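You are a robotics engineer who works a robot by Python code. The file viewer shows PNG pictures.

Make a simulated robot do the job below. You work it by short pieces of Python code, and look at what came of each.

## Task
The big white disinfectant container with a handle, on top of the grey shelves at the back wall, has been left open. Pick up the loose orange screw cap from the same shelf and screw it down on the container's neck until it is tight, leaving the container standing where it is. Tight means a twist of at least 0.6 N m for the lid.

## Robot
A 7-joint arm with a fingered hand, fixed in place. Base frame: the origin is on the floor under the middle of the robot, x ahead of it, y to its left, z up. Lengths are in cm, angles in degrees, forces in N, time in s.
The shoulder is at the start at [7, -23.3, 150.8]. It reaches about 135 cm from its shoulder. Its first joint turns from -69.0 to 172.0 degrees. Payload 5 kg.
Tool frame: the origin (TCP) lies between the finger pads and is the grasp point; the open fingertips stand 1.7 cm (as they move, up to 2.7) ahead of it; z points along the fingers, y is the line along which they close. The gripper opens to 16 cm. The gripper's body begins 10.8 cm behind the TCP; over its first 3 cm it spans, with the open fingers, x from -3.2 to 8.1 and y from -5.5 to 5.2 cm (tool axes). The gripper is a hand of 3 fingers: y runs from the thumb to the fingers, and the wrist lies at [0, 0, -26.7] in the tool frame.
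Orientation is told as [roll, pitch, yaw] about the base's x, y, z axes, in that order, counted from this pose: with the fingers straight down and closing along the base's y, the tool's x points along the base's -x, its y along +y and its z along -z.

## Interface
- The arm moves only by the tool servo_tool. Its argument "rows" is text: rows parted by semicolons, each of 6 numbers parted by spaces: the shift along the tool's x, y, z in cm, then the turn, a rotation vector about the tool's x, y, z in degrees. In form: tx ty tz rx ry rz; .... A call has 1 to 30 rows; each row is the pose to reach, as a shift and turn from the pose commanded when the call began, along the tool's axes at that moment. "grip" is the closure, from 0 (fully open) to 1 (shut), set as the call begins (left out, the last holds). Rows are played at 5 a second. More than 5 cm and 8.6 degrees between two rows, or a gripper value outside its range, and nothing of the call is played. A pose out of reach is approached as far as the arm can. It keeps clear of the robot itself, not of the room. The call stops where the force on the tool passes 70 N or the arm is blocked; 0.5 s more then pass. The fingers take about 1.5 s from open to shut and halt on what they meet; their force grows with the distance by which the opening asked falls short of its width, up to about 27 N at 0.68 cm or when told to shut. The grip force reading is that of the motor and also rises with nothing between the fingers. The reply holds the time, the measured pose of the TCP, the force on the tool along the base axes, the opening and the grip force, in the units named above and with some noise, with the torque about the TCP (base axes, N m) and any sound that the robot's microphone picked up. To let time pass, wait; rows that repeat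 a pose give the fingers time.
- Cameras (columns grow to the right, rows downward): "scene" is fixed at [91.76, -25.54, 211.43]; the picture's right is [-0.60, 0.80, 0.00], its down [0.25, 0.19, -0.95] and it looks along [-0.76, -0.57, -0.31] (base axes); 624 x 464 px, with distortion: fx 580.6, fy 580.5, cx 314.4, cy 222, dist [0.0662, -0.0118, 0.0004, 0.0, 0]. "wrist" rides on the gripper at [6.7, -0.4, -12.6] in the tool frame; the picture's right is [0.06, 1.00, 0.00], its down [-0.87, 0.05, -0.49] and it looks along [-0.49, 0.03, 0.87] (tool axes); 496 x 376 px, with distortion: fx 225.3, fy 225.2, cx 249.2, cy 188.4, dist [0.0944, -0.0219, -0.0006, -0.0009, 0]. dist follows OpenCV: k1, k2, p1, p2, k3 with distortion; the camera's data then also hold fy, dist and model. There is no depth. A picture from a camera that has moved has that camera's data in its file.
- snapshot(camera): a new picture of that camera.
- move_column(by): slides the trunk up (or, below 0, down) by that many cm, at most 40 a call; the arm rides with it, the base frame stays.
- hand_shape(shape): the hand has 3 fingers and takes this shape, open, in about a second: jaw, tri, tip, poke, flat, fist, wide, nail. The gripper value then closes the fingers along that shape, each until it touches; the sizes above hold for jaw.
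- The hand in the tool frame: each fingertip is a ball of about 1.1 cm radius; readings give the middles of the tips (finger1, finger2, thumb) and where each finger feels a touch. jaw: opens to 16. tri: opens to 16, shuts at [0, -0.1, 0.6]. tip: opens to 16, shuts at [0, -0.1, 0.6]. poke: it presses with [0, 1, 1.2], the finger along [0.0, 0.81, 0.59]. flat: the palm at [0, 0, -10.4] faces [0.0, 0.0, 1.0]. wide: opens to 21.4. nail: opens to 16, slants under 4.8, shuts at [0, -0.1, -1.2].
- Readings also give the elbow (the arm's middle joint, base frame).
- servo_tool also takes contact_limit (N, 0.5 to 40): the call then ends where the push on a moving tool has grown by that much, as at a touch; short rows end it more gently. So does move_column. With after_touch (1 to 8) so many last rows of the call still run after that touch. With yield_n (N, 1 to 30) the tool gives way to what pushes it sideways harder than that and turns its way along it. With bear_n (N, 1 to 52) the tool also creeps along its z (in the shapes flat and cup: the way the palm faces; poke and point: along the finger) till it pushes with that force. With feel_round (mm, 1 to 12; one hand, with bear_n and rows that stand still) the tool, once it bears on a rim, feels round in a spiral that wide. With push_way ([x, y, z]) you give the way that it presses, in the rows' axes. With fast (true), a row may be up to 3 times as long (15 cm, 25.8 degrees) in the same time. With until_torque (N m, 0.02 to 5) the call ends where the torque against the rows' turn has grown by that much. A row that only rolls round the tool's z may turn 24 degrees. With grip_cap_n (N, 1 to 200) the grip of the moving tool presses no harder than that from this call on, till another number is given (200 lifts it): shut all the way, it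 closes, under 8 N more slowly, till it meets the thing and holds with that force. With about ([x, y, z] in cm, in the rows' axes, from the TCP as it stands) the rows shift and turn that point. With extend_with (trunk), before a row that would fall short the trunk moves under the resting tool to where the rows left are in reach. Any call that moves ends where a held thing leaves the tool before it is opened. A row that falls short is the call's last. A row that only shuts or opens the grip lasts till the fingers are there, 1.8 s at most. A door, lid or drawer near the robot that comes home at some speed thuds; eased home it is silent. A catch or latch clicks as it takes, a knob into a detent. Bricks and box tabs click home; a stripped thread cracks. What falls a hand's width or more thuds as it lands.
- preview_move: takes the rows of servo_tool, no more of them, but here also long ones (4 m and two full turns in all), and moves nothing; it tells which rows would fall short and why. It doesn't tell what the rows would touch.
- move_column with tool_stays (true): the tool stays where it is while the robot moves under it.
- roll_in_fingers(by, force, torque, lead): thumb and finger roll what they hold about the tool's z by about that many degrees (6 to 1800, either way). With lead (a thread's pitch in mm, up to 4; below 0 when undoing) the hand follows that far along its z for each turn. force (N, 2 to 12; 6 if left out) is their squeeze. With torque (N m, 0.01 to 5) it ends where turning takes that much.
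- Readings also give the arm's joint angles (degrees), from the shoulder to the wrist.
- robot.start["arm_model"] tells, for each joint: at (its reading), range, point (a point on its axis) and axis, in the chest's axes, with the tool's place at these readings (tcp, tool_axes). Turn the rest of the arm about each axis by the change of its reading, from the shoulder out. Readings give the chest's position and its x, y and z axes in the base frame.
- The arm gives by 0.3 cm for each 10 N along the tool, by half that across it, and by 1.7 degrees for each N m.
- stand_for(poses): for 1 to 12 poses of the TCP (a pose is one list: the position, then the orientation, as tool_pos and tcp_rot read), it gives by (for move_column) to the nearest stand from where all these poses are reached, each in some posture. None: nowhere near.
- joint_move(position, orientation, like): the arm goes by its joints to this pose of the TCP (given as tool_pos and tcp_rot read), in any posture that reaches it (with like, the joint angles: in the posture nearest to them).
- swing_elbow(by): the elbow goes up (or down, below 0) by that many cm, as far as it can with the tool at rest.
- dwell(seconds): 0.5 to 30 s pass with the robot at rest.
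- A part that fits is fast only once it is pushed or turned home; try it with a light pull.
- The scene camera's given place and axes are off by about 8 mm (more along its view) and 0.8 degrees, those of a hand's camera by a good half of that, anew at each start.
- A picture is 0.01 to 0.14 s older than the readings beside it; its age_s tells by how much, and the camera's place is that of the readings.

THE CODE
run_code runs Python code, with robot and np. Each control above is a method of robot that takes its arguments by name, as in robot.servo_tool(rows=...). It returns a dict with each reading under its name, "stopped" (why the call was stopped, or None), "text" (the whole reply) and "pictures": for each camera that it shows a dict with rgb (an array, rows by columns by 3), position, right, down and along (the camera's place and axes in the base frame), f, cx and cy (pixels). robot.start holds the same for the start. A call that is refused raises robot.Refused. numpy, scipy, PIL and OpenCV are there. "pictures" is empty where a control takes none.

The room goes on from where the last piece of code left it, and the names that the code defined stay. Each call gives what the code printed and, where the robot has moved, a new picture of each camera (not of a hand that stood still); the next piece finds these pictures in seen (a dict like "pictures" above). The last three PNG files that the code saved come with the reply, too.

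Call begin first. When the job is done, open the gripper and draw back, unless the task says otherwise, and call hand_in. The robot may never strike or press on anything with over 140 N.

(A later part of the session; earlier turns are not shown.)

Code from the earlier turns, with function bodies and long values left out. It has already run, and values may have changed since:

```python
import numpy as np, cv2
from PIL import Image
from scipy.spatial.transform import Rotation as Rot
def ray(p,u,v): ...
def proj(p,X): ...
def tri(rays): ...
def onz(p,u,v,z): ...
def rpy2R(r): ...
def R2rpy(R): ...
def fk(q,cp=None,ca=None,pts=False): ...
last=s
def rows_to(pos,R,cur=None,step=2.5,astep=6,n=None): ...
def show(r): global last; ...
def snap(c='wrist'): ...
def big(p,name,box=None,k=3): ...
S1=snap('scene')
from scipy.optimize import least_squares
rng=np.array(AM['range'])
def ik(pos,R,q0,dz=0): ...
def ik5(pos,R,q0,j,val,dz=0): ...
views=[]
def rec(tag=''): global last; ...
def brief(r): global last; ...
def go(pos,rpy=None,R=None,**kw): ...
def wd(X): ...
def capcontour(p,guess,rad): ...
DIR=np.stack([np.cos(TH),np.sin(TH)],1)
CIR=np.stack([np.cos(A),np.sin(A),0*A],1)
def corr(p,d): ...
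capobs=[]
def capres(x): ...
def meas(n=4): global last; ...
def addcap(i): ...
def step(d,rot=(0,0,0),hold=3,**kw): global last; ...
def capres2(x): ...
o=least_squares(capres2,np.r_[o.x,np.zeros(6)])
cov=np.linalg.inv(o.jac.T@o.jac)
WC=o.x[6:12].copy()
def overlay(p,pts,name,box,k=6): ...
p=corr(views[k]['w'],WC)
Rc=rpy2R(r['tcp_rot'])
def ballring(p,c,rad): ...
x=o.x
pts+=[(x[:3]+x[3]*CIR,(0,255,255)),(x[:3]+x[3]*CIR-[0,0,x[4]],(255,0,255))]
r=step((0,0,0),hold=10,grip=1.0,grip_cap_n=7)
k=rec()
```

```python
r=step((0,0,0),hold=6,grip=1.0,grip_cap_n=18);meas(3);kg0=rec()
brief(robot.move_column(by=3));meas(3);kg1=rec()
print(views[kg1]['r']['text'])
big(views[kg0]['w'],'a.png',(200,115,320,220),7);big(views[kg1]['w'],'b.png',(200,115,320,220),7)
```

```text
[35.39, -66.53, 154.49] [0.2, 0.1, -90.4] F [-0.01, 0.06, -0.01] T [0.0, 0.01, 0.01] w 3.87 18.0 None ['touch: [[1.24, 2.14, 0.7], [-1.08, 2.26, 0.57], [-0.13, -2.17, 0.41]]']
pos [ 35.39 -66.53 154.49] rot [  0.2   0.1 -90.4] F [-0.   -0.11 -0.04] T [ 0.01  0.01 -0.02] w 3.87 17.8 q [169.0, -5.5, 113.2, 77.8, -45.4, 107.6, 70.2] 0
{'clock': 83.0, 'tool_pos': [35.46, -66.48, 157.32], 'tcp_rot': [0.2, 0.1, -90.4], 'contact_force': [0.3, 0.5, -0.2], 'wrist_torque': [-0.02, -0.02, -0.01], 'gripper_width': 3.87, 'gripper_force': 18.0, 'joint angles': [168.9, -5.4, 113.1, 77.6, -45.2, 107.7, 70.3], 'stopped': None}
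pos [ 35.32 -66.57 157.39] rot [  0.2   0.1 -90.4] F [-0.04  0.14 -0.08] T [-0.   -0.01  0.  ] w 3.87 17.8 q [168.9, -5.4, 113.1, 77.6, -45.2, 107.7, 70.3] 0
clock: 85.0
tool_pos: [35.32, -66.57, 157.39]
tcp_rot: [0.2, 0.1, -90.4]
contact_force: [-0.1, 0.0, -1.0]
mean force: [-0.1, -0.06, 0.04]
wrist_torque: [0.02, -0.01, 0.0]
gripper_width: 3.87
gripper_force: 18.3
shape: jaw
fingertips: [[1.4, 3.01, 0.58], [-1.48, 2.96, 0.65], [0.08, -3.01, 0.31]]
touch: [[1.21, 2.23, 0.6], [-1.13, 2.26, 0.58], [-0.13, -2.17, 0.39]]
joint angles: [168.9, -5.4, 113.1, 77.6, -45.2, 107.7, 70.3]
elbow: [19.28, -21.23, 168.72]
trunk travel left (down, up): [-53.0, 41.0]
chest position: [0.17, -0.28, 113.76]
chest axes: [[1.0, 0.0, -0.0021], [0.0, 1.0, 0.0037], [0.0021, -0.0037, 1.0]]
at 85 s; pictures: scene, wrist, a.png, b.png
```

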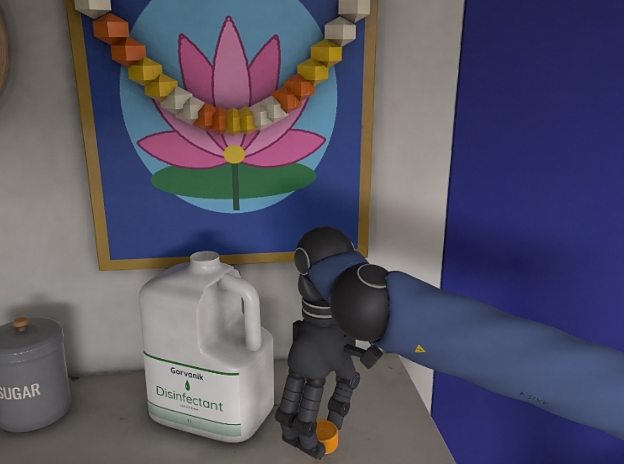

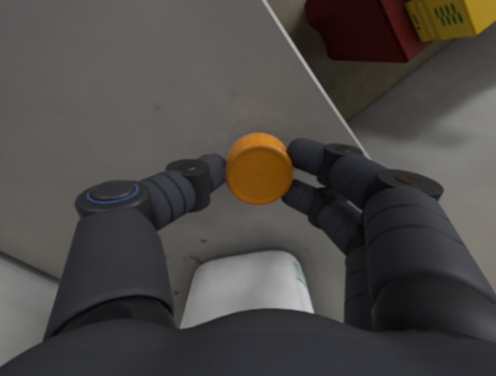

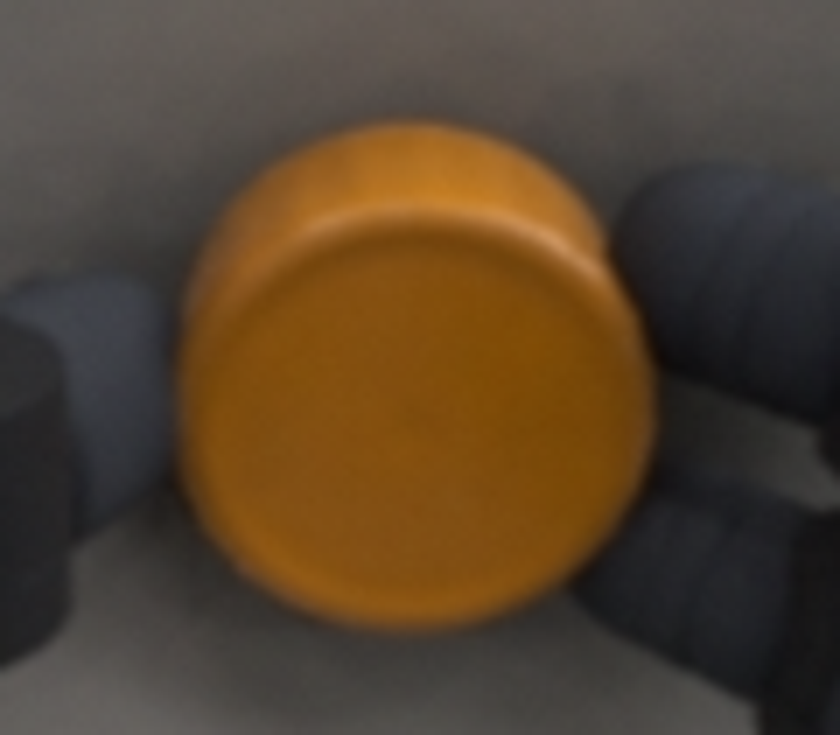

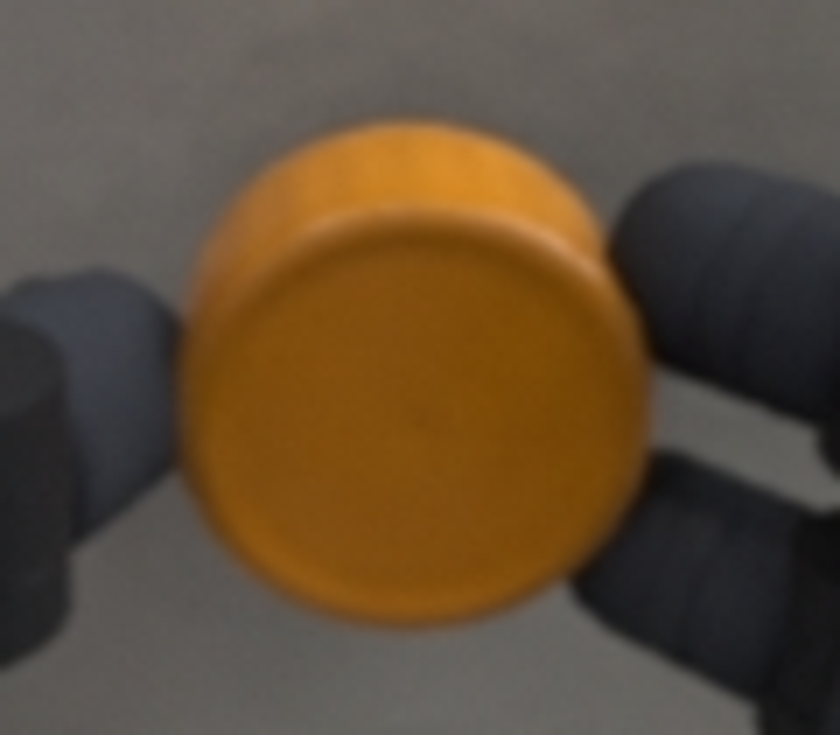

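```python
brief(robot.move_column(by=31));meas(2)
go((42,-72,186),(0,0,-135));meas(3);ka=rec()
go((42,-72,186),(0,0,-45));meas(3);kb=rec()
for k,n in ((ka,'a.png'),(kb,'b.png')):
    c=proj(views[k]['s'],views[k]['r']['tool_pos'])[0].astype(int)
    big(views[k]['s'],n,(c[0]-45,c[1]-30,c[0]+45,c[1]+40),11)
```

```text
{'clock': 89.4, 'tool_pos': [35.42, -66.66, 188.36], 'tcp_rot': [0.2, 0.1, -90.4], 'contact_force': [0.3, -0.3, -0.3], 'wrist_torque': [-0.01, 0.0, -0.03], 'gripper_width': 3.87, 'gripper_force': 18.1, 'joint angles': [169.1, -5.5, 113.4, 77.9, -45.2, 107.4, 70.5], 'stopped': None}
pos [ 35.39 -66.63 188.41] rot [  0.2   0.1 -90.4] F [ 0.29 -0.08  0.  ] T [-0.01 -0.01 -0.01] w 3.87 18.2 q [169.1, -5.5, 113.3, 77.9, -45.2, 107.5, 70.5] 0
{'clock': 92.6, 'tool_pos': [41.83, -71.87, 186.18], 'tcp_rot': [0.3, -0.1, -135.2], 'contact_force': [0.2, 0.6, -1.1], 'wrist_torque': [-0.03, 0.01, -0.02], 'gripper_width': 3.87, 'gripper_force': 18.2, 'joint angles': [157.4, 0.6, 106.6, 68.9, -59.8, 115.1, 95.9], 'stopped': None}
pos [ 42.02 -72.   186.12] rot [   0.3   -0.1 -135.2] F [-0.04  0.05 -0.12] T [ 0.02 -0.02  0.  ] w 3.87 18.1 q [157.4, 0.6, 106.6, 68.9, -59.8, 115.1, 95.8] 0
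{'clock': 98.3, 'tool_pos': [41.87, -71.8, 185.86], 'tcp_rot': [0.2, 0.3, -45.0], 'contact_force': [-0.4, 0.3, 0.3], 'wrist_torque': [-0.02, -0.01, -0.02], 'gripper_width': 3.87, 'gripper_force': 18.0, 'joint angles': [169.9, 1.7, 122.2, 72.9, -37.2, 102.9, 40.9], 'stopped': None}
pos [ 41.87 -71.79 185.86] rot [  0.1   0.3 -45.2] F [ 0.11 -0.06 -0.05] T [0.01 0.02 0.01] w 3.87 17.9 q [169.9, 1.7, 122.2, 72.9, -37.2, 102.9, 41.0] 0
at 100 s; pictures: scene, wrist, a.png, b.png
```

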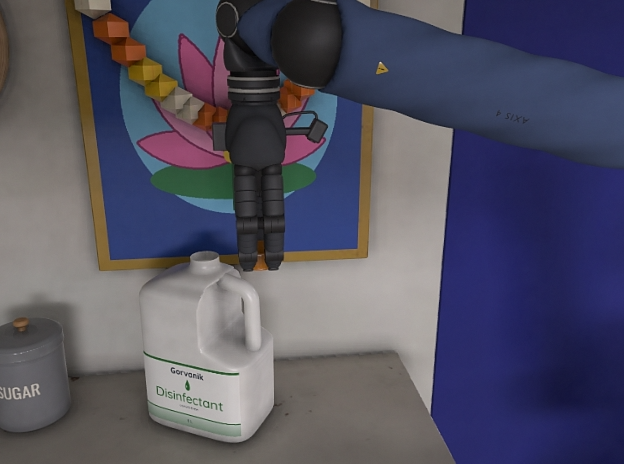

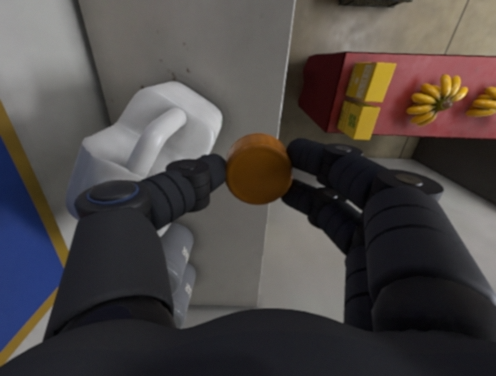

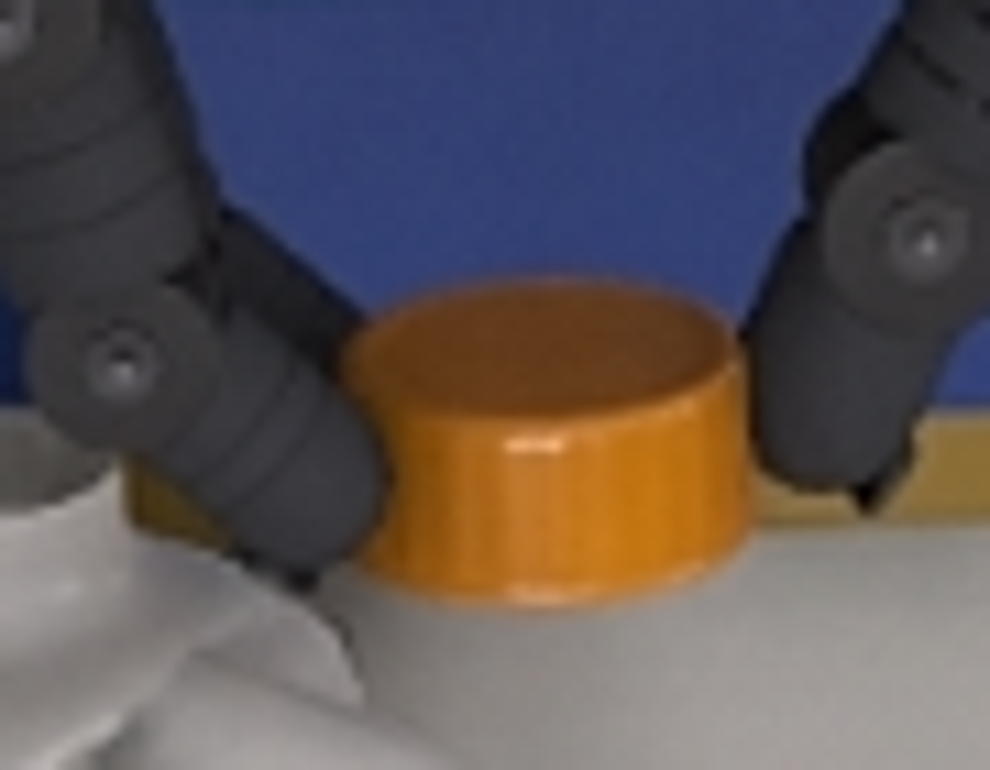

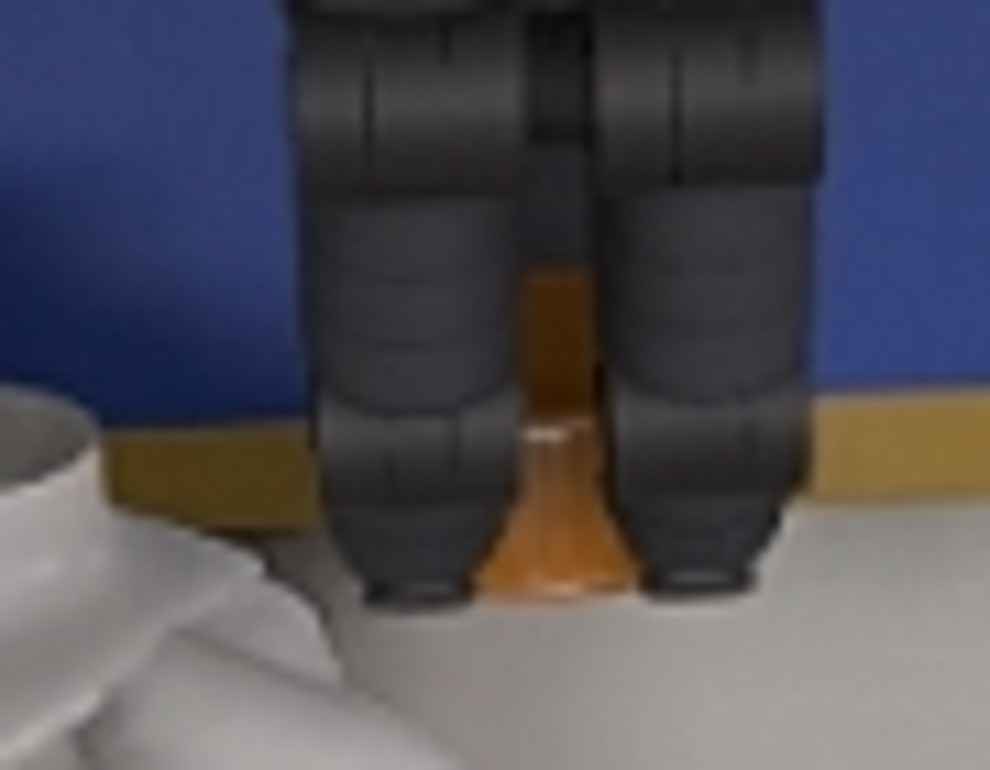

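```python
def montage(items,name,k=8,half=26,cols=4):
    T=[]
    for p,c,pts in items:
        c=proj(p,c)[0].round().astype(int);box=(c[0]-half,c[1]-half,c[0]+half,c[1]+half)
        im=Image.fromarray(p['rgb']).crop(box);im=np.array(im.resize((im.width*k,im.height*k),Image.BICUBIC)).astype(float)
        lo,hi=np.percentile(im,[1,99.5]);im=np.clip((im-lo)/(hi-lo)*255,0,255).astype(np.uint8)
        for P,col in pts:
            for u,v in proj(p,P): cv2.circle(im,(int(round((u+.5-box[0])*k-.5)),int(round((v+.5-box[1])*k-.5))),1,col,-1)
        T.append(im)
    while len(T)%cols: T.append(T[0]*0)
    Image.fromarray(np.vstack([np.hstack(T[i:i+cols]) for i in range(0,len(T),cols)])).save(name)
N=np.array([37.0,-86.8,179.3])
montage([(corr(views[i]['w'],WC),N,[(N+2.15*CIR[::2],(0,255,0))]) for i in range(8)],'a.png',k=6,half=28)
```

```text
at 100 s; pictures: a.png
```

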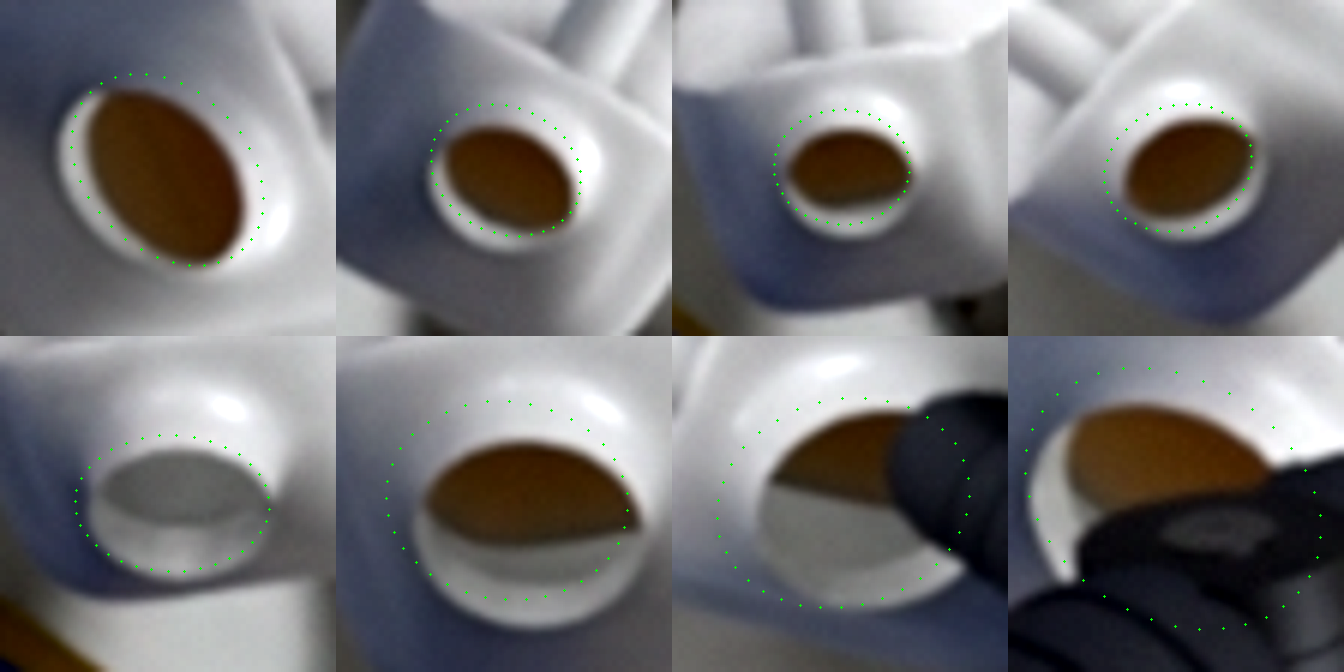

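```python
clk={0:([(58,150),(66,110),(75,195),(110,240),(150,265)],[(125,90),(170,101),(210,132),(240,190),(238,245),(205,266)]),
1:([(429,185),(445,224),(480,246),(520,251),(555,238)],[(460,135),(495,127),(535,138),(565,170),(574,200)]),
2:([(787,195),(810,228),(850,240),(890,228),(911,198)],[(797,152),(820,134),(850,129),(885,138),(906,160)]),
3:([(1130,220),(1170,240),(1215,234),(1250,205),(1265,165)],[(1128,178),(1150,143),(1185,123),(1220,120),(1248,133)]),
4:([(90,520),(120,560),(180,578),(235,563),(268,525)],[(105,480),(135,457),(180,449),(225,459),(258,485)]),
5:([(413,535),(440,590),(480,618),(535,629),(590,617),(630,580),(645,540)],[(432,490),(470,455),(525,441),(580,453),(622,487)]),
6:([(758,520),(785,575),(850,608),(920,600),(965,572)],[(775,478),(815,438),(870,413),(905,410)]),
7:([(1030,495),(1045,445),(1045,555)],[(1090,412),(1140,403),(1200,417),(1250,445)])}
rim={}
for i,(fa,ne) in clk.items():
    c=proj(corr(views[i]['w'],WC),N)[0].round().astype(int)-28
    org=np.array([336*(i%4),336*(i//4)])
    rim[i]=[(np.array(a)-org+.5)/6-.5+c for a in (fa,ne)]
def rays_(p,uv):
    K=np.array([[p['f'],0,p['cx']],[0,p.get('fy',p['f']),p['cy']],[0,0,1]])
    xy=cv2.undistortPoints(np.array(uv,float)[:,None],K,np.array(p['dist']))[:,0]
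    return xy[:,:1]*p['right']+xy[:,1:]*p['down']+p['along']
def onzs(p,uv,z):
    d=rays_(p,uv);return p['position']+d*((z-p['position'][2])/d[:,2:])
vid=sorted(set([i for i,_ in capobs])|set(rim))
def allres(x):
    res=[];cam={i:corr(corr(views[i]['w'],x[6:12]),x[17+6*n:23+6*n]) for n,i in enumerate(vid)}
    P=np.r_[x[:3]+x[3]*CIR-[0,0,.2],x[:3]+(x[3]-.2)*CIR,x[:3]+x[3]*CIR-[0,0,x[4]-.05]]
    for i,sup in capobs: res.append(((proj(cam[i],P)@DIR.T).max(0)+x[5]-sup)/0.4)
    for i,(fa,ne) in rim.items():
        sc=np.linalg.norm(cam[i]['position']-x[12:15])/225*0.6
        for uv,rr in ((fa,x[15]),(ne,x[16])):
            res.append((np.linalg.norm(onzs(cam[i],uv,x[14])[:,:2]-x[12:14],axis=1)-rr)/sc)
    res+=[x[6:12]/np.array([.3,.3,.3,.35,.35,.35]),x[17:]/np.tile([.05,.05,.05,.07,.07,.07],len(vid)),[x[5]/.5,(x[2]-x[4]-152.5)/0.06,(x[15]-x[16]-0.12)/0.05]]
    return np.concatenate(res)
o2=least_squares(allres,np.r_[o.x[:12],N,2.1,2.0,np.zeros(6*len(vid))]);cov=np.linalg.inv(o2.jac.T@o2.jac)
print(o2.x[:17]);print(np.sqrt(np.diag(cov))[:17],np.sqrt(np.mean(o2.fun**2)))
WC2=o2.x[6:12].copy();N2=o2.x[12:15].copy()
montage([(corr(views[i]['w'],WC2),N2,[(N2+o2.x[15]*CIR[::2],(0,255,0))]) for i in range(8)],'a.png',k=6,half=28)
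```

```text
[ 35.38 -66.46 154.72   2.31   2.27  -0.08  -0.4    0.57  -0.94   0.14   0.13  -0.24  37.25 -87.46 179.3    2.12   2.04]
[0.04 0.04 0.1  0.02 0.08 0.12 0.06 0.07 0.13 0.07 0.12 0.17 0.06 0.07 0.14 0.02 0.02] 0.6455691725381969
at 100 s; pictures: a.png
```

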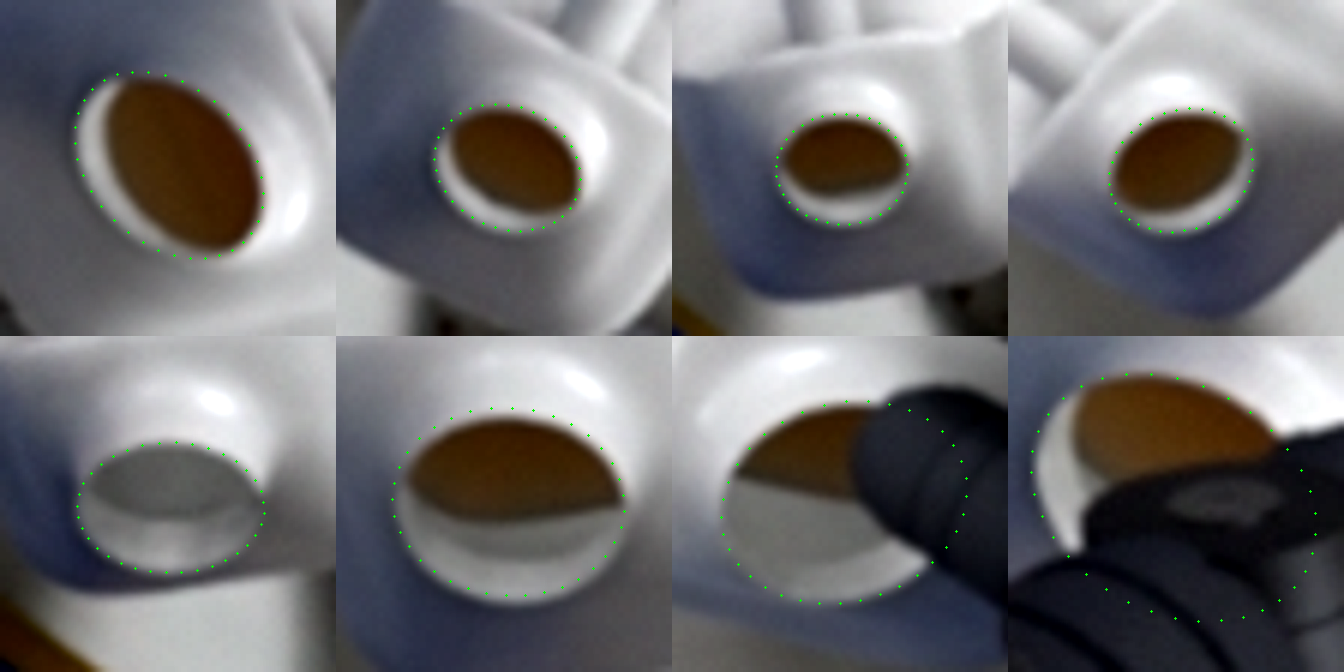

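```python
V=[corr(v['w'],WC2) for v in views]
# cap in hand from wrist
def inhand(k,fix=True):
    p=V[k] if k<len(V) else corr(views[k]['w'],WC2)
    r=views[k]['r'];Rc=rpy2R(r['tcp_rot']);t=np.array(r['tool_pos'])
    cs=capcontour(views[k]['w'],t+Rc@[0,.2,.8],48);sup=(cs@DIR.T).max(0)
    def f(x):
        P=np.r_[2.31*CIR+[0,0,.2],2.11*CIR,2.31*CIR+[0,0,2.2]]+x[:3]
        return (proj(p,t+P@Rc.T)@DIR.T).max(0)-sup
    oo=least_squares(f,[0,.2,-.2]);return oo.x,np.abs(oo.fun).max()
for k in (kg0-1,kg0,kg1,ka,kb): print(k,inhand(k))
# scene calibration
Sx=views[ka]['s']
def T(k,v):
    r=views[k]['r'];return np.array(r['tool_pos'])+rpy2R(r['tcp_rot'])@np.array(v)
ca=proj(views[ka]['s'],views[ka]['r']['tool_pos'])[0].astype(int)
obs=[(np.array([35.38,-66.46,154.72]),(290+395/12-.5,414+398/12-.5)),(N2,(175+357/12-.5,235+255/12-.5)),(T(ka,[0,.2,-.25]),(ca[0]-45+543/11-.5,ca[1]-30+353/11-.5))]
for X,uv in obs: print(X,proj(S1,X)[0],np.array(uv))
def fs(d): return np.r_[np.concatenate([(proj(corr(S1,d),X)[0]-uv)/0.6 for X,uv in obs]),d/np.array([.5,.5,1.2,.5,.5,.5])]
os_=least_squares(fs,np.zeros(6));SC=os_.x;print(SC,os_.fun)
S1c=corr(S1,SC)
def wd(X): return ((X[0]-N2[0])+(X[1]-N2[1]))/np.sqrt(2)
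for n,rr in dict(yellow=[(S1c,234.3,154.3),(V[3],290.3,289.5),(V[1],33,183)],
  frameR=[(S1c,367.7,257.5),(V[3],176.5,211.5),(V[2],95,128)],
  frameL=[(S1c,100,270),(V[2],257.5,260),(V[0],14,113)],
  bead=[(S1c,234,125),(V[3],298,298.5)],
  bead2=[(S1c,234,125),(V[1],46,211)],
  ).items():
    X,e=tri([ray(*a) for a in rr]);print(n,X,np.array(e),wd(X))
```

```text
13 (array([ 0.05,  0.12, -0.14]), np.float64(1.1380201850687683))
14 (array([ 0.02,  0.15, -0.14]), np.float64(1.407284227154264))
15 (array([ 0.05,  0.32, -0.16]), np.float64(1.5872638458646975))
16 (array([-0.17,  0.08,  0.68]), np.float64(2.4702152658386183))
17 (array([-0.15,  0.22,  0.14]), np.float64(2.03554158439772))
[ 35.38 -66.46 154.72] [319.9 444.9] [322.42 446.67]
[ 37.25 -87.46 179.3 ] [199.02 256.44] [204.25 255.75]
[ 42.16 -72.14 186.38] [251.37 242.3 ] [256.86 245.59]
[-0.22 -0.77 -0.07 -0.31 -0.39 -0.75] [-0.03 -0.09 -0.04  1.91 -0.01 -1.74 -0.44 -1.53 -0.06 -0.61 -0.77 -1.5 ]
yellow [ 25.39 -92.33 192.27] [0.02 0.09 0.08] -11.82591251354918
frameR [  8.95 -76.4  173.01] [0.12 0.11 0.14] -12.18580913541628
frameL [  41.66 -108.11  173.2 ] [0.04 0.18 0.2 ] -11.480467306468718
bead [ 28.83 -88.34 197.7 ] [0.3 0.3] -6.577504083384995
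bead2 [ 29.04 -88.34 197.76] [0.16 0.16] -6.424296342754985
at 100 s; pictures: none, as the robot has not moved
```

```python
print(last['chest position'])
q0=np.array(last['joint angles'])
for dz in (0,-3,-6,-9):
    print(dz)
    for v in (-60,-50,-40,-30,-20,-10,0):
        q,e=ik5(np.array([37.25,-87.46,180.3]),rpy2R((0,0,-45)),q0,4,v,dz)
        m=np.minimum(q-rng[:,0],rng[:,1]-q).min()
        if e<0.1: print('  ',q.round(0),round(m))
```

```text
[0.45, -0.64, 144.96]
0
   [159.  16. 108.  59. -60. 108.   4.] 7
   [163.  15. 114.  62. -50. 102.  19.] 7
   [166.  15. 116.  64. -40.  99.  30.] 4
   [169.  14. 117.  65. -30.  98.  41.] 1
   [170.  14. 117.  67. -20.  97.  51.] 0
   [172.  14. 117.  67. -10.  96.  61.] -2
   [173.  15. 116.  67.   0.  96.  70.] -3
-3
   [152.  17.  96.  53. -60. 120.  -5.] -5
   [160.  16. 108.  57. -50. 109.  14.] 6
   [164.  15. 112.  59. -40. 104.  28.] 6
   [167.  15. 114.  61. -30. 102.  39.] 3
   [169.  15. 115.  62. -20. 101.  50.] 1
   [171.  15. 116.  63. -10. 100.  60.] -1
   [172.  16. 116.  63.   0. 100.  70.] -2
-6
   [156.  17. 100.  51. -50. 117.   9.] -2
   [161.  16. 108.  53. -40. 110.  24.] 5
   [165.  15. 112.  56. -30. 107.  37.] 5
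   [168.  15. 114.  57. -20. 105.  49.] 2
   [170.  16. 115.  58. -10. 104.  60.] 0
   [172.  16. 116.  58.   0. 104.  70.] -2
-9
   [152.  19.  91.  44. -50. 128.   2.] -13
   [159.  17. 103.  47. -40. 117.  21.] -2
   [163.  17. 109.  50. -30. 112.  35.] 3
   [166.  17. 112.  51. -20. 109.  47.] 4
   [169.  17. 115.  52. -10. 108.  59.] 1
   [171.  18. 117.  53.   0. 108.  70.] -1
at 100 s; pictures: none, as the robot has not moved
```

```python
Rn=rpy2R((0,0,-45))
go(np.r_[N2[:2],185]+np.array([3,3,0])-4.7*Rn[:,0],R=Rn,step=1.5)
go(np.r_[N2[:2],184]-4.9*Rn[:,0]-0.2*Rn[:,1],R=Rn,step=0.7,contact_limit=4);meas(3);kn=rec()
p=corr(views[kn]['w'],WC2)
overlay(p,[(N2+2.12*CIR,(0,255,0))],'a.png',(200,60,320,210),7)
big(views[kn]['s'],'b.png',(100,20,330,320),4)
```

```text
{'clock': 103.1, 'tool_pos': [43.81, -87.84, 185.09], 'tcp_rot': [0.2, 0.0, -44.6], 'contact_force': [1.0, 0.6, 0.2], 'wrist_torque': [0.02, 0.0, 0.01], 'gripper_width': 3.87, 'gripper_force': 17.9, 'joint angles': [162.1, 16.8, 116.1, 51.8, -30.9, 107.7, 40.2], 'stopped': None}
{'clock': 105.8, 'tool_pos': [40.64, -91.08, 184.04], 'tcp_rot': [-0.3, -0.3, -45.1], 'contact_force': [0.4, 0.0, -0.3], 'wrist_torque': [0.0, -0.01, -0.02], 'gripper_width': 3.87, 'gripper_force': 18.5, 'joint angles': [163.0, 18.8, 113.8, 51.4, -30.0, 106.1, 38.9], 'stopped': None}
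pos [ 40.64 -91.1  184.04] rot [ -0.3  -0.3 -45.1] F [-0.17  0.01 -0.11] T [-0.01  0.01  0.  ] w 3.87 18.5 q [163.0, 18.8, 113.8, 51.4, -30.0, 106.1, 38.9] 0
at 108 s; pictures: scene, wrist, a.png, b.png
```

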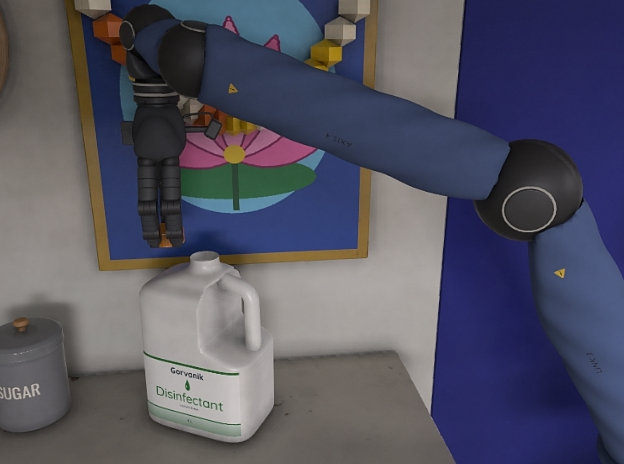

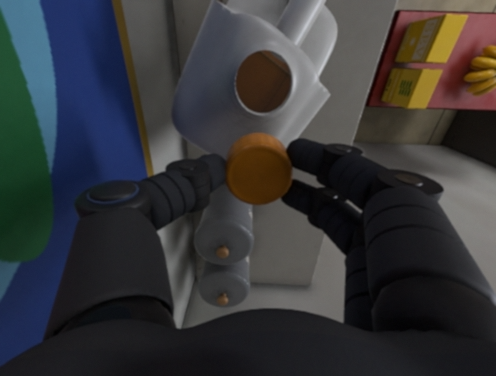

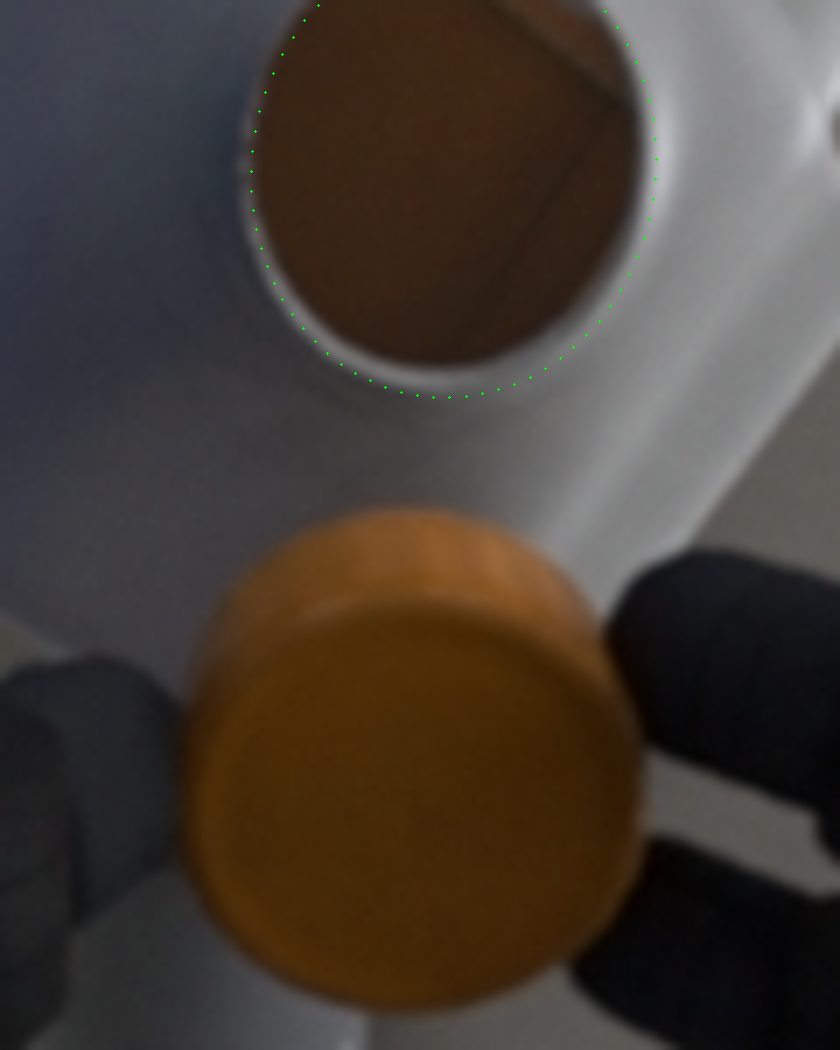

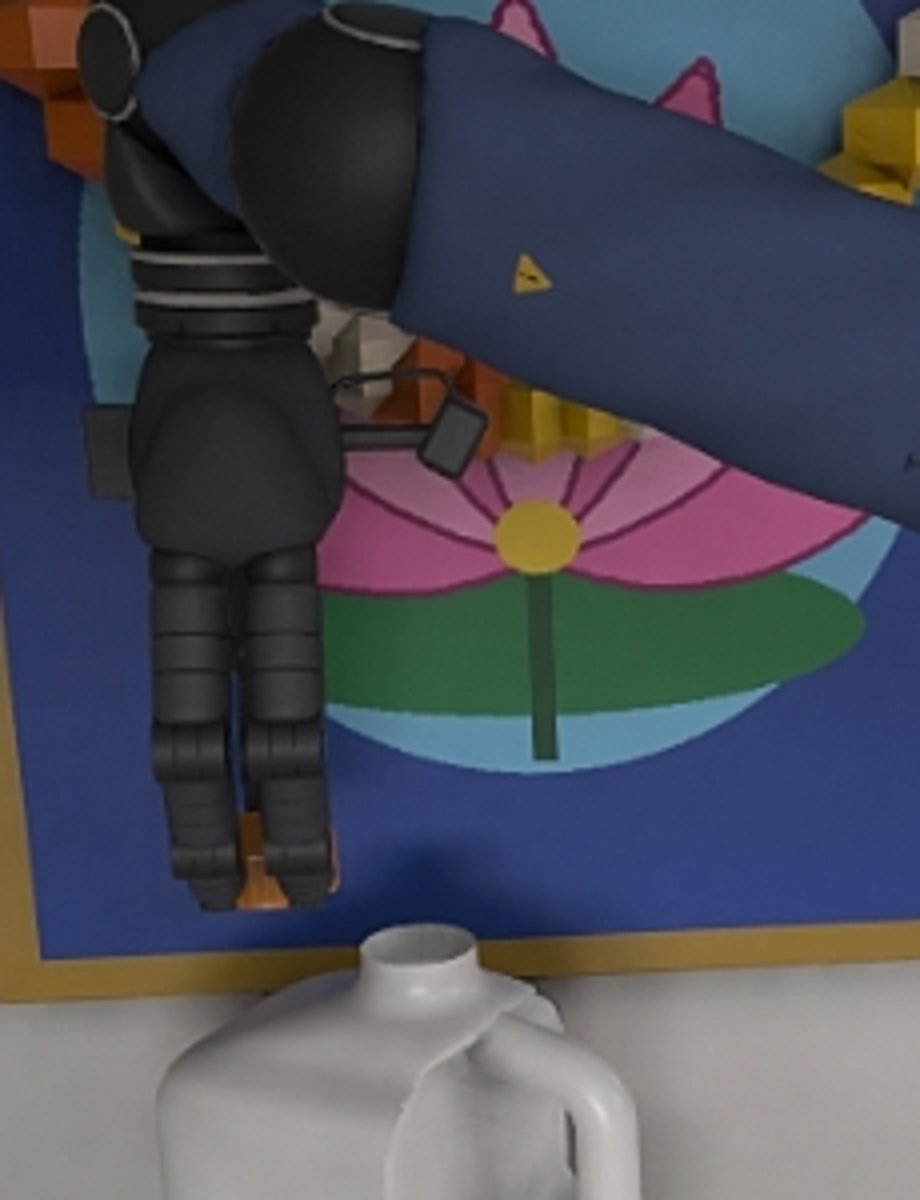

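```python
N3=N2+Rn@np.array([0.04,-0.05,0]);CO=np.array([0.02,0.2,0])
tgt=np.r_[N3[:2],182.4]-Rn@CO
meas(3);go(tgt+[0,0,0.5],R=Rn,step=0.6,contact_limit=4);meas(3)
go(tgt,R=Rn,n=4,contact_limit=4);meas(4);print(tgt)
kn2=rec()
p=corr(views[kn2]['w'],WC2)
overlay(p,[(N3+2.12*CIR,(0,255,0))],'a.png',(200,100,320,220),7)
big(views[kn2]['s'],'b.png',(165,205,245,285),11)
```

```text
pos [ 40.64 -91.1  184.03] rot [ -0.3  -0.3 -45.1] F [-0.05 -0.06  0.12] T [0.01 0.   0.01] w 3.87 18.4 q [163.0, 18.8, 113.8, 51.4, -30.0, 106.1, 38.9] 0
{'clock': 112.1, 'tool_pos': [36.94, -87.59, 182.95], 'tcp_rot': [-0.3, 0.4, -45.1], 'contact_force': [-0.8, -0.8, -0.3], 'wrist_torque': [-0.01, 0.02, -0.03], 'gripper_width': 3.87, 'gripper_force': 17.5, 'joint angles': [166.8, 13.8, 113.5, 61.8, -32.0, 102.0, 36.7], 'stopped': None}
pos [ 36.91 -87.58 182.96] rot [ -0.23   0.37 -45.1 ] F [-0.02 -0.02  0.01] T [-0.01 -0.02 -0.01] w 3.87 17.3 q [166.8, 13.8, 113.5, 61.8, -31.9, 102.0, 36.7] 0
{'clock': 114.9, 'tool_pos': [36.98, -87.68, 182.41], 'tcp_rot': [0.0, 0.0, -45.1], 'contact_force': [0.2, 1.5, -0.2], 'wrist_torque': [0.04, -0.01, 0.01], 'gripper_width': 3.87, 'gripper_force': 17.8, 'joint angles': [167.4, 13.9, 114.4, 62.6, -32.7, 101.1, 36.7], 'stopped': None}
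pos [ 36.97 -87.66 182.45] rot [  0.    -0.05 -45.1 ] F [-0.1   0.04  0.13] T [ 0.01  0.01 -0.  ] w 3.87 18.5 q [167.4, 13.9, 114.4, 62.6, -32.7, 101.0, 36.7] 0
[ 37.06 -87.63 182.4 ]
at 117 s; pictures: scene, wrist, a.png, b.png
```

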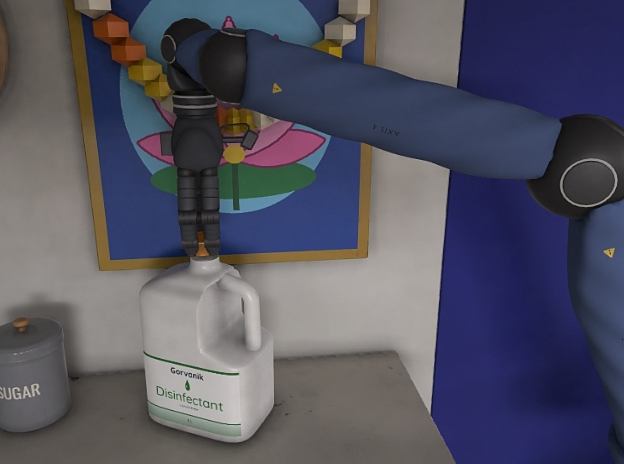

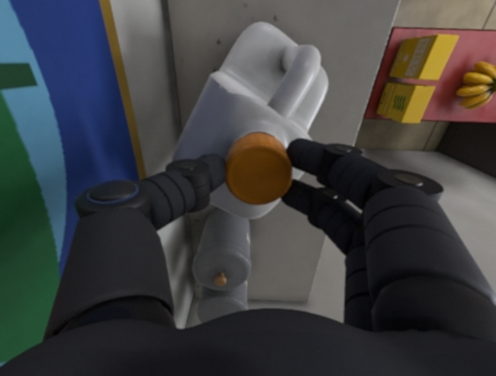

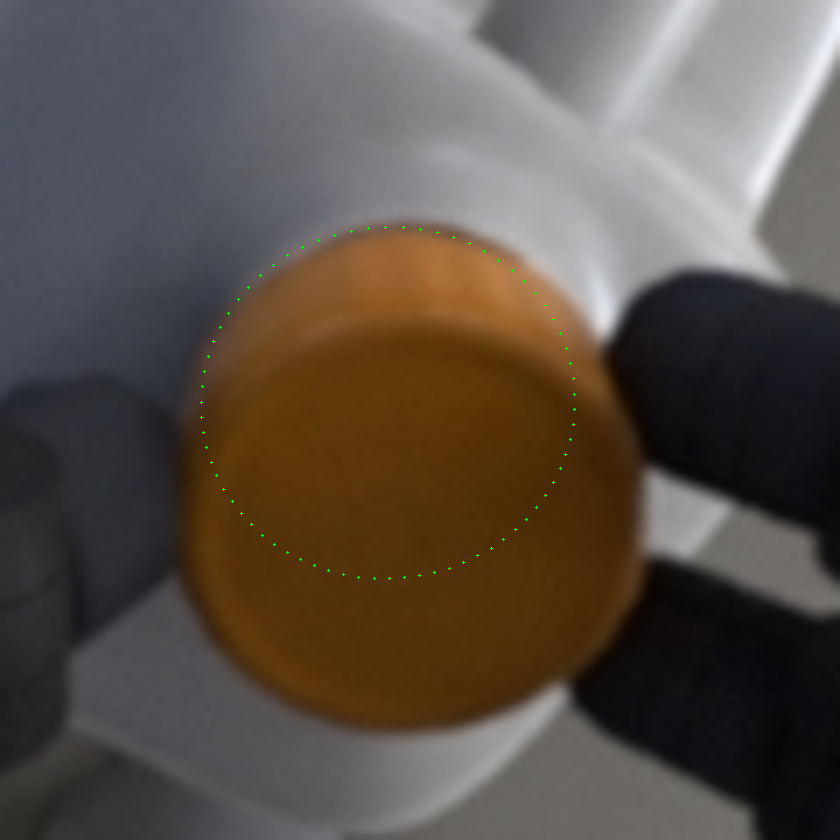

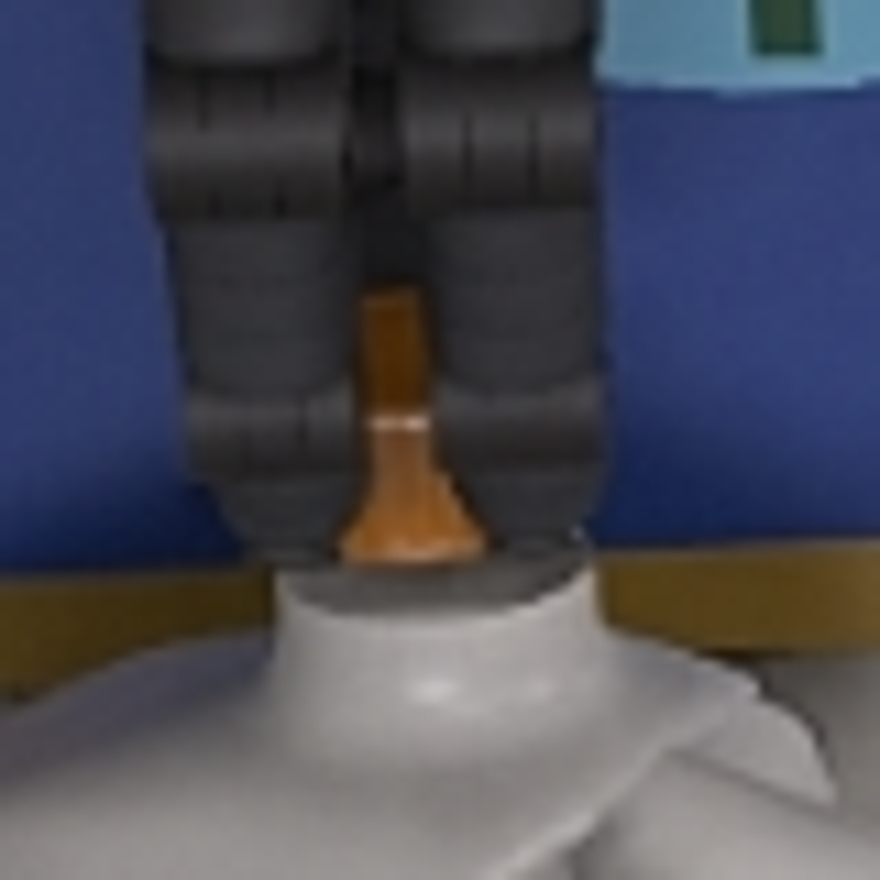

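```python
cp_=[];cb_=[]
for v in views:
    r=v['r'];Rc=rpy2R(r['tcp_rot']);w=v['w']
    cp_.append(Rc.T@(w['position']-r['tool_pos']));cb_.append(Rc.T@np.stack([w['right'],w['down'],w['along']],1))
print(np.mean(cp_,0),np.std(cp_,0))
B=Rot.from_matrix(cb_).mean().as_matrix()
def toolcam(w):
    q=dict(w);q['position']=np.mean(cp_,0);q['right'],q['down'],q['along']=B.T
    return corr(q,WC2)
def inhand(w):
    p=toolcam(w)
    im=w['rgb'].astype(np.float32);o_=((im[...,0]-im[...,2])/(im.sum(2)+30))[115:220,205:315]
    k=6;O=cv2.resize(o_,None,fx=k,fy=k,interpolation=cv2.INTER_CUBIC)
    m=(O>0.2).astype(np.uint8)
    cs,_=cv2.findContours(m,cv2.RETR_EXTERNAL,cv2.CHAIN_APPROX_NONE)
    cs=(max(cs,key=cv2.contourArea)[:,0]+.5)/k-.5+[205,115];sup=(cs@DIR.T).max(0)
    def f(x):
        P=np.r_[2.31*CIR+[0,0,.2],2.11*CIR,2.31*CIR+[0,0,2.2]]+[x[0],x[1],-0.22]
        return (proj(p,P)@DIR.T).max(0)+x[2]-sup
    oo=least_squares(f,[0,.2,0]);return oo.x,np.abs(oo.fun).max()
for k in (kg0-1,kg0,kg1,ka,kb,kn,kn2): print(k,inhand(views[k]['w']))
r=views[kn2]['r'];print(r['text'])
p=corr(views[kn2]['s'],SC)
Rc=rpy2R(r['tcp_rot']);t=np.array(r['tool_pos'])
pts=[(N3+2.12*CIR,(0,255,0)),(t+(2.31*CIR+[0,.2,2.0])@Rc.T,(0,255,255))]+[(ballring(p,t+Rc@np.array([sx*1.48,2.98,.6]),1.1)[::2],(255,0,255)) for sx in (1,-1)]
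overlay(p,pts,'a.png',(175,225,235,275),16)
```

```text
[  6.7   -0.42 -12.54] [0.07 0.1  0.08]
13 (array([0.07, 0.24, 0.61]), np.float64(0.6888903781081694))
14 (array([0.04, 0.26, 0.66]), np.float64(1.0015924024428386))
15 (array([0.07, 0.28, 0.29]), np.float64(0.6105438775510947))
16 (array([ 0.07,  0.21, -0.04]), np.float64(1.0149234302171806))
17 (array([ 0.02,  0.32, -0.22]), np.float64(1.0221434125674023))
18 (array([0.02, 0.29, 0.06]), np.float64(1.42102645352945))
19 (array([ 0.01,  0.3 , -0.09]), np.float64(1.6210447259999796))
clock: 117.4
tool_pos: [36.97, -87.66, 182.45]
tcp_rot: [0.0, 0.0, -45.1]
contact_force: [-0.1, 0.1, 0.4]
mean force: [-0.28, 0.04, 0.18]
wrist_torque: [-0.02, 0.0, 0.01]
gripper_width: 3.87
gripper_force: 17.8
shape: jaw
fingertips: [[1.48, 2.9, 0.57], [-1.53, 2.85, 0.58], [0.08, -3.01, 0.31]]
touch: [[1.09, 2.13, 0.67], [-1.03, 2.21, 0.56], [-0.09, -2.13, 0.47]]
joint angles: [167.4, 13.9, 114.4, 62.6, -32.7, 101.0, 36.7]
elbow: [20.15, -40.12, 196.95]
trunk travel left (down, up): [-84.0, 10.0]
chest position: [0.28, -0.78, 144.99]
chest axes: [[1.0, 0.0, -0.0022], [0.0, 1.0, 0.0052], [0.0022, -0.0052, 1.0]]
at 117 s; pictures: a.png
```

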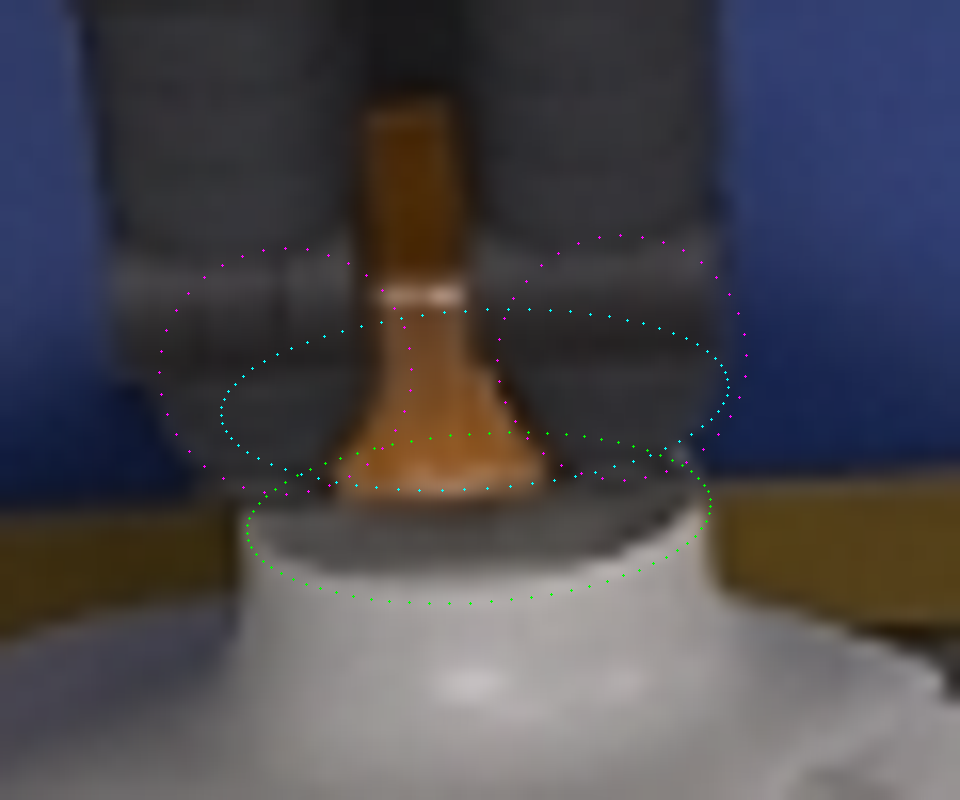

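```python
step((0.07,0,0.2),hold=4,contact_limit=3);meas(2)
r=robot.servo_tool(rows=';'.join('0 0 %.2f 0 0 0'%(0.1*(i+1)) for i in range(24)),contact_limit=3);show(r);meas(3)
k=rec();big(views[k]['w'],'a.png',(200,100,320,220),7);big(views[k]['s'],'b.png',(165,215,245,295),11)
```

```text
[36.99, -87.54, 182.19] [0.0, 0.0, -45.1] F [0.74, 1.18, -0.14] T [0.03, -0.03, -0.03] w 3.87 17.9 None ['touch: [[1.23, 2.26, 0.6], [-1.06, 2.24, 0.6], [-0.07, -2.18, 0.44]]']
pos [ 36.99 -87.54 182.19] rot [  0.    0.  -45.1] F [0.58 0.86 0.17] T [ 0.01 -0.02 -0.02] w 3.87 18.2 q [167.5, 13.9, 114.5, 62.8, -32.8, 100.8, 36.7] 0
clock: 122.3
tool_pos: [37.06, -87.5, 181.26]
tcp_rot: [0.1, 0.0, -45.1]
contact_force: [0.6, 2.9, -1.0]
wrist_torque: [0.01, 0.0, -0.01]
gripper_width: 3.84
gripper_force: 17.7
shape: jaw
fingertips: [[1.48, 2.9, 0.57], [-1.53, 2.85, 0.58], [0.08, -3.01, 0.31]]
touch: [[1.24, 2.17, 0.69], [-1.09, 2.17, 0.6], [-0.07, -2.14, 0.37]]
joint angles: [168.0, 13.9, 115.4, 64.4, -33.6, 99.4, 36.6]
elbow: [19.7, -40.14, 197.18]
joints allow a turn about the tool's z of: [170.0, -220.0]
trunk travel left (down, up): [-84.0, 10.0]
chest position: [0.31, -0.78, 145.01]
chest axes: [[1.0, 0.0001, -0.0022], [-0.0001, 1.0, 0.0047], [0.0022, -0.0047, 1.0]]
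stopped in row 12: the force on the tool changed by as much as was asked; the commanded pose now lies on the row's line, as far along as the tool got
pos [ 37.06 -87.51 181.26] rot [  0.1   0.  -45.1] F [ 0.49  3.47 -0.71] T [ 0.04 -0.01 -0.01] w 3.84 18.0 q [168.0, 13.9, 115.4, 64.4, -33.6, 99.4, 36.6] 0
at 124 s; pictures: scene, wrist, a.png, b.png
```

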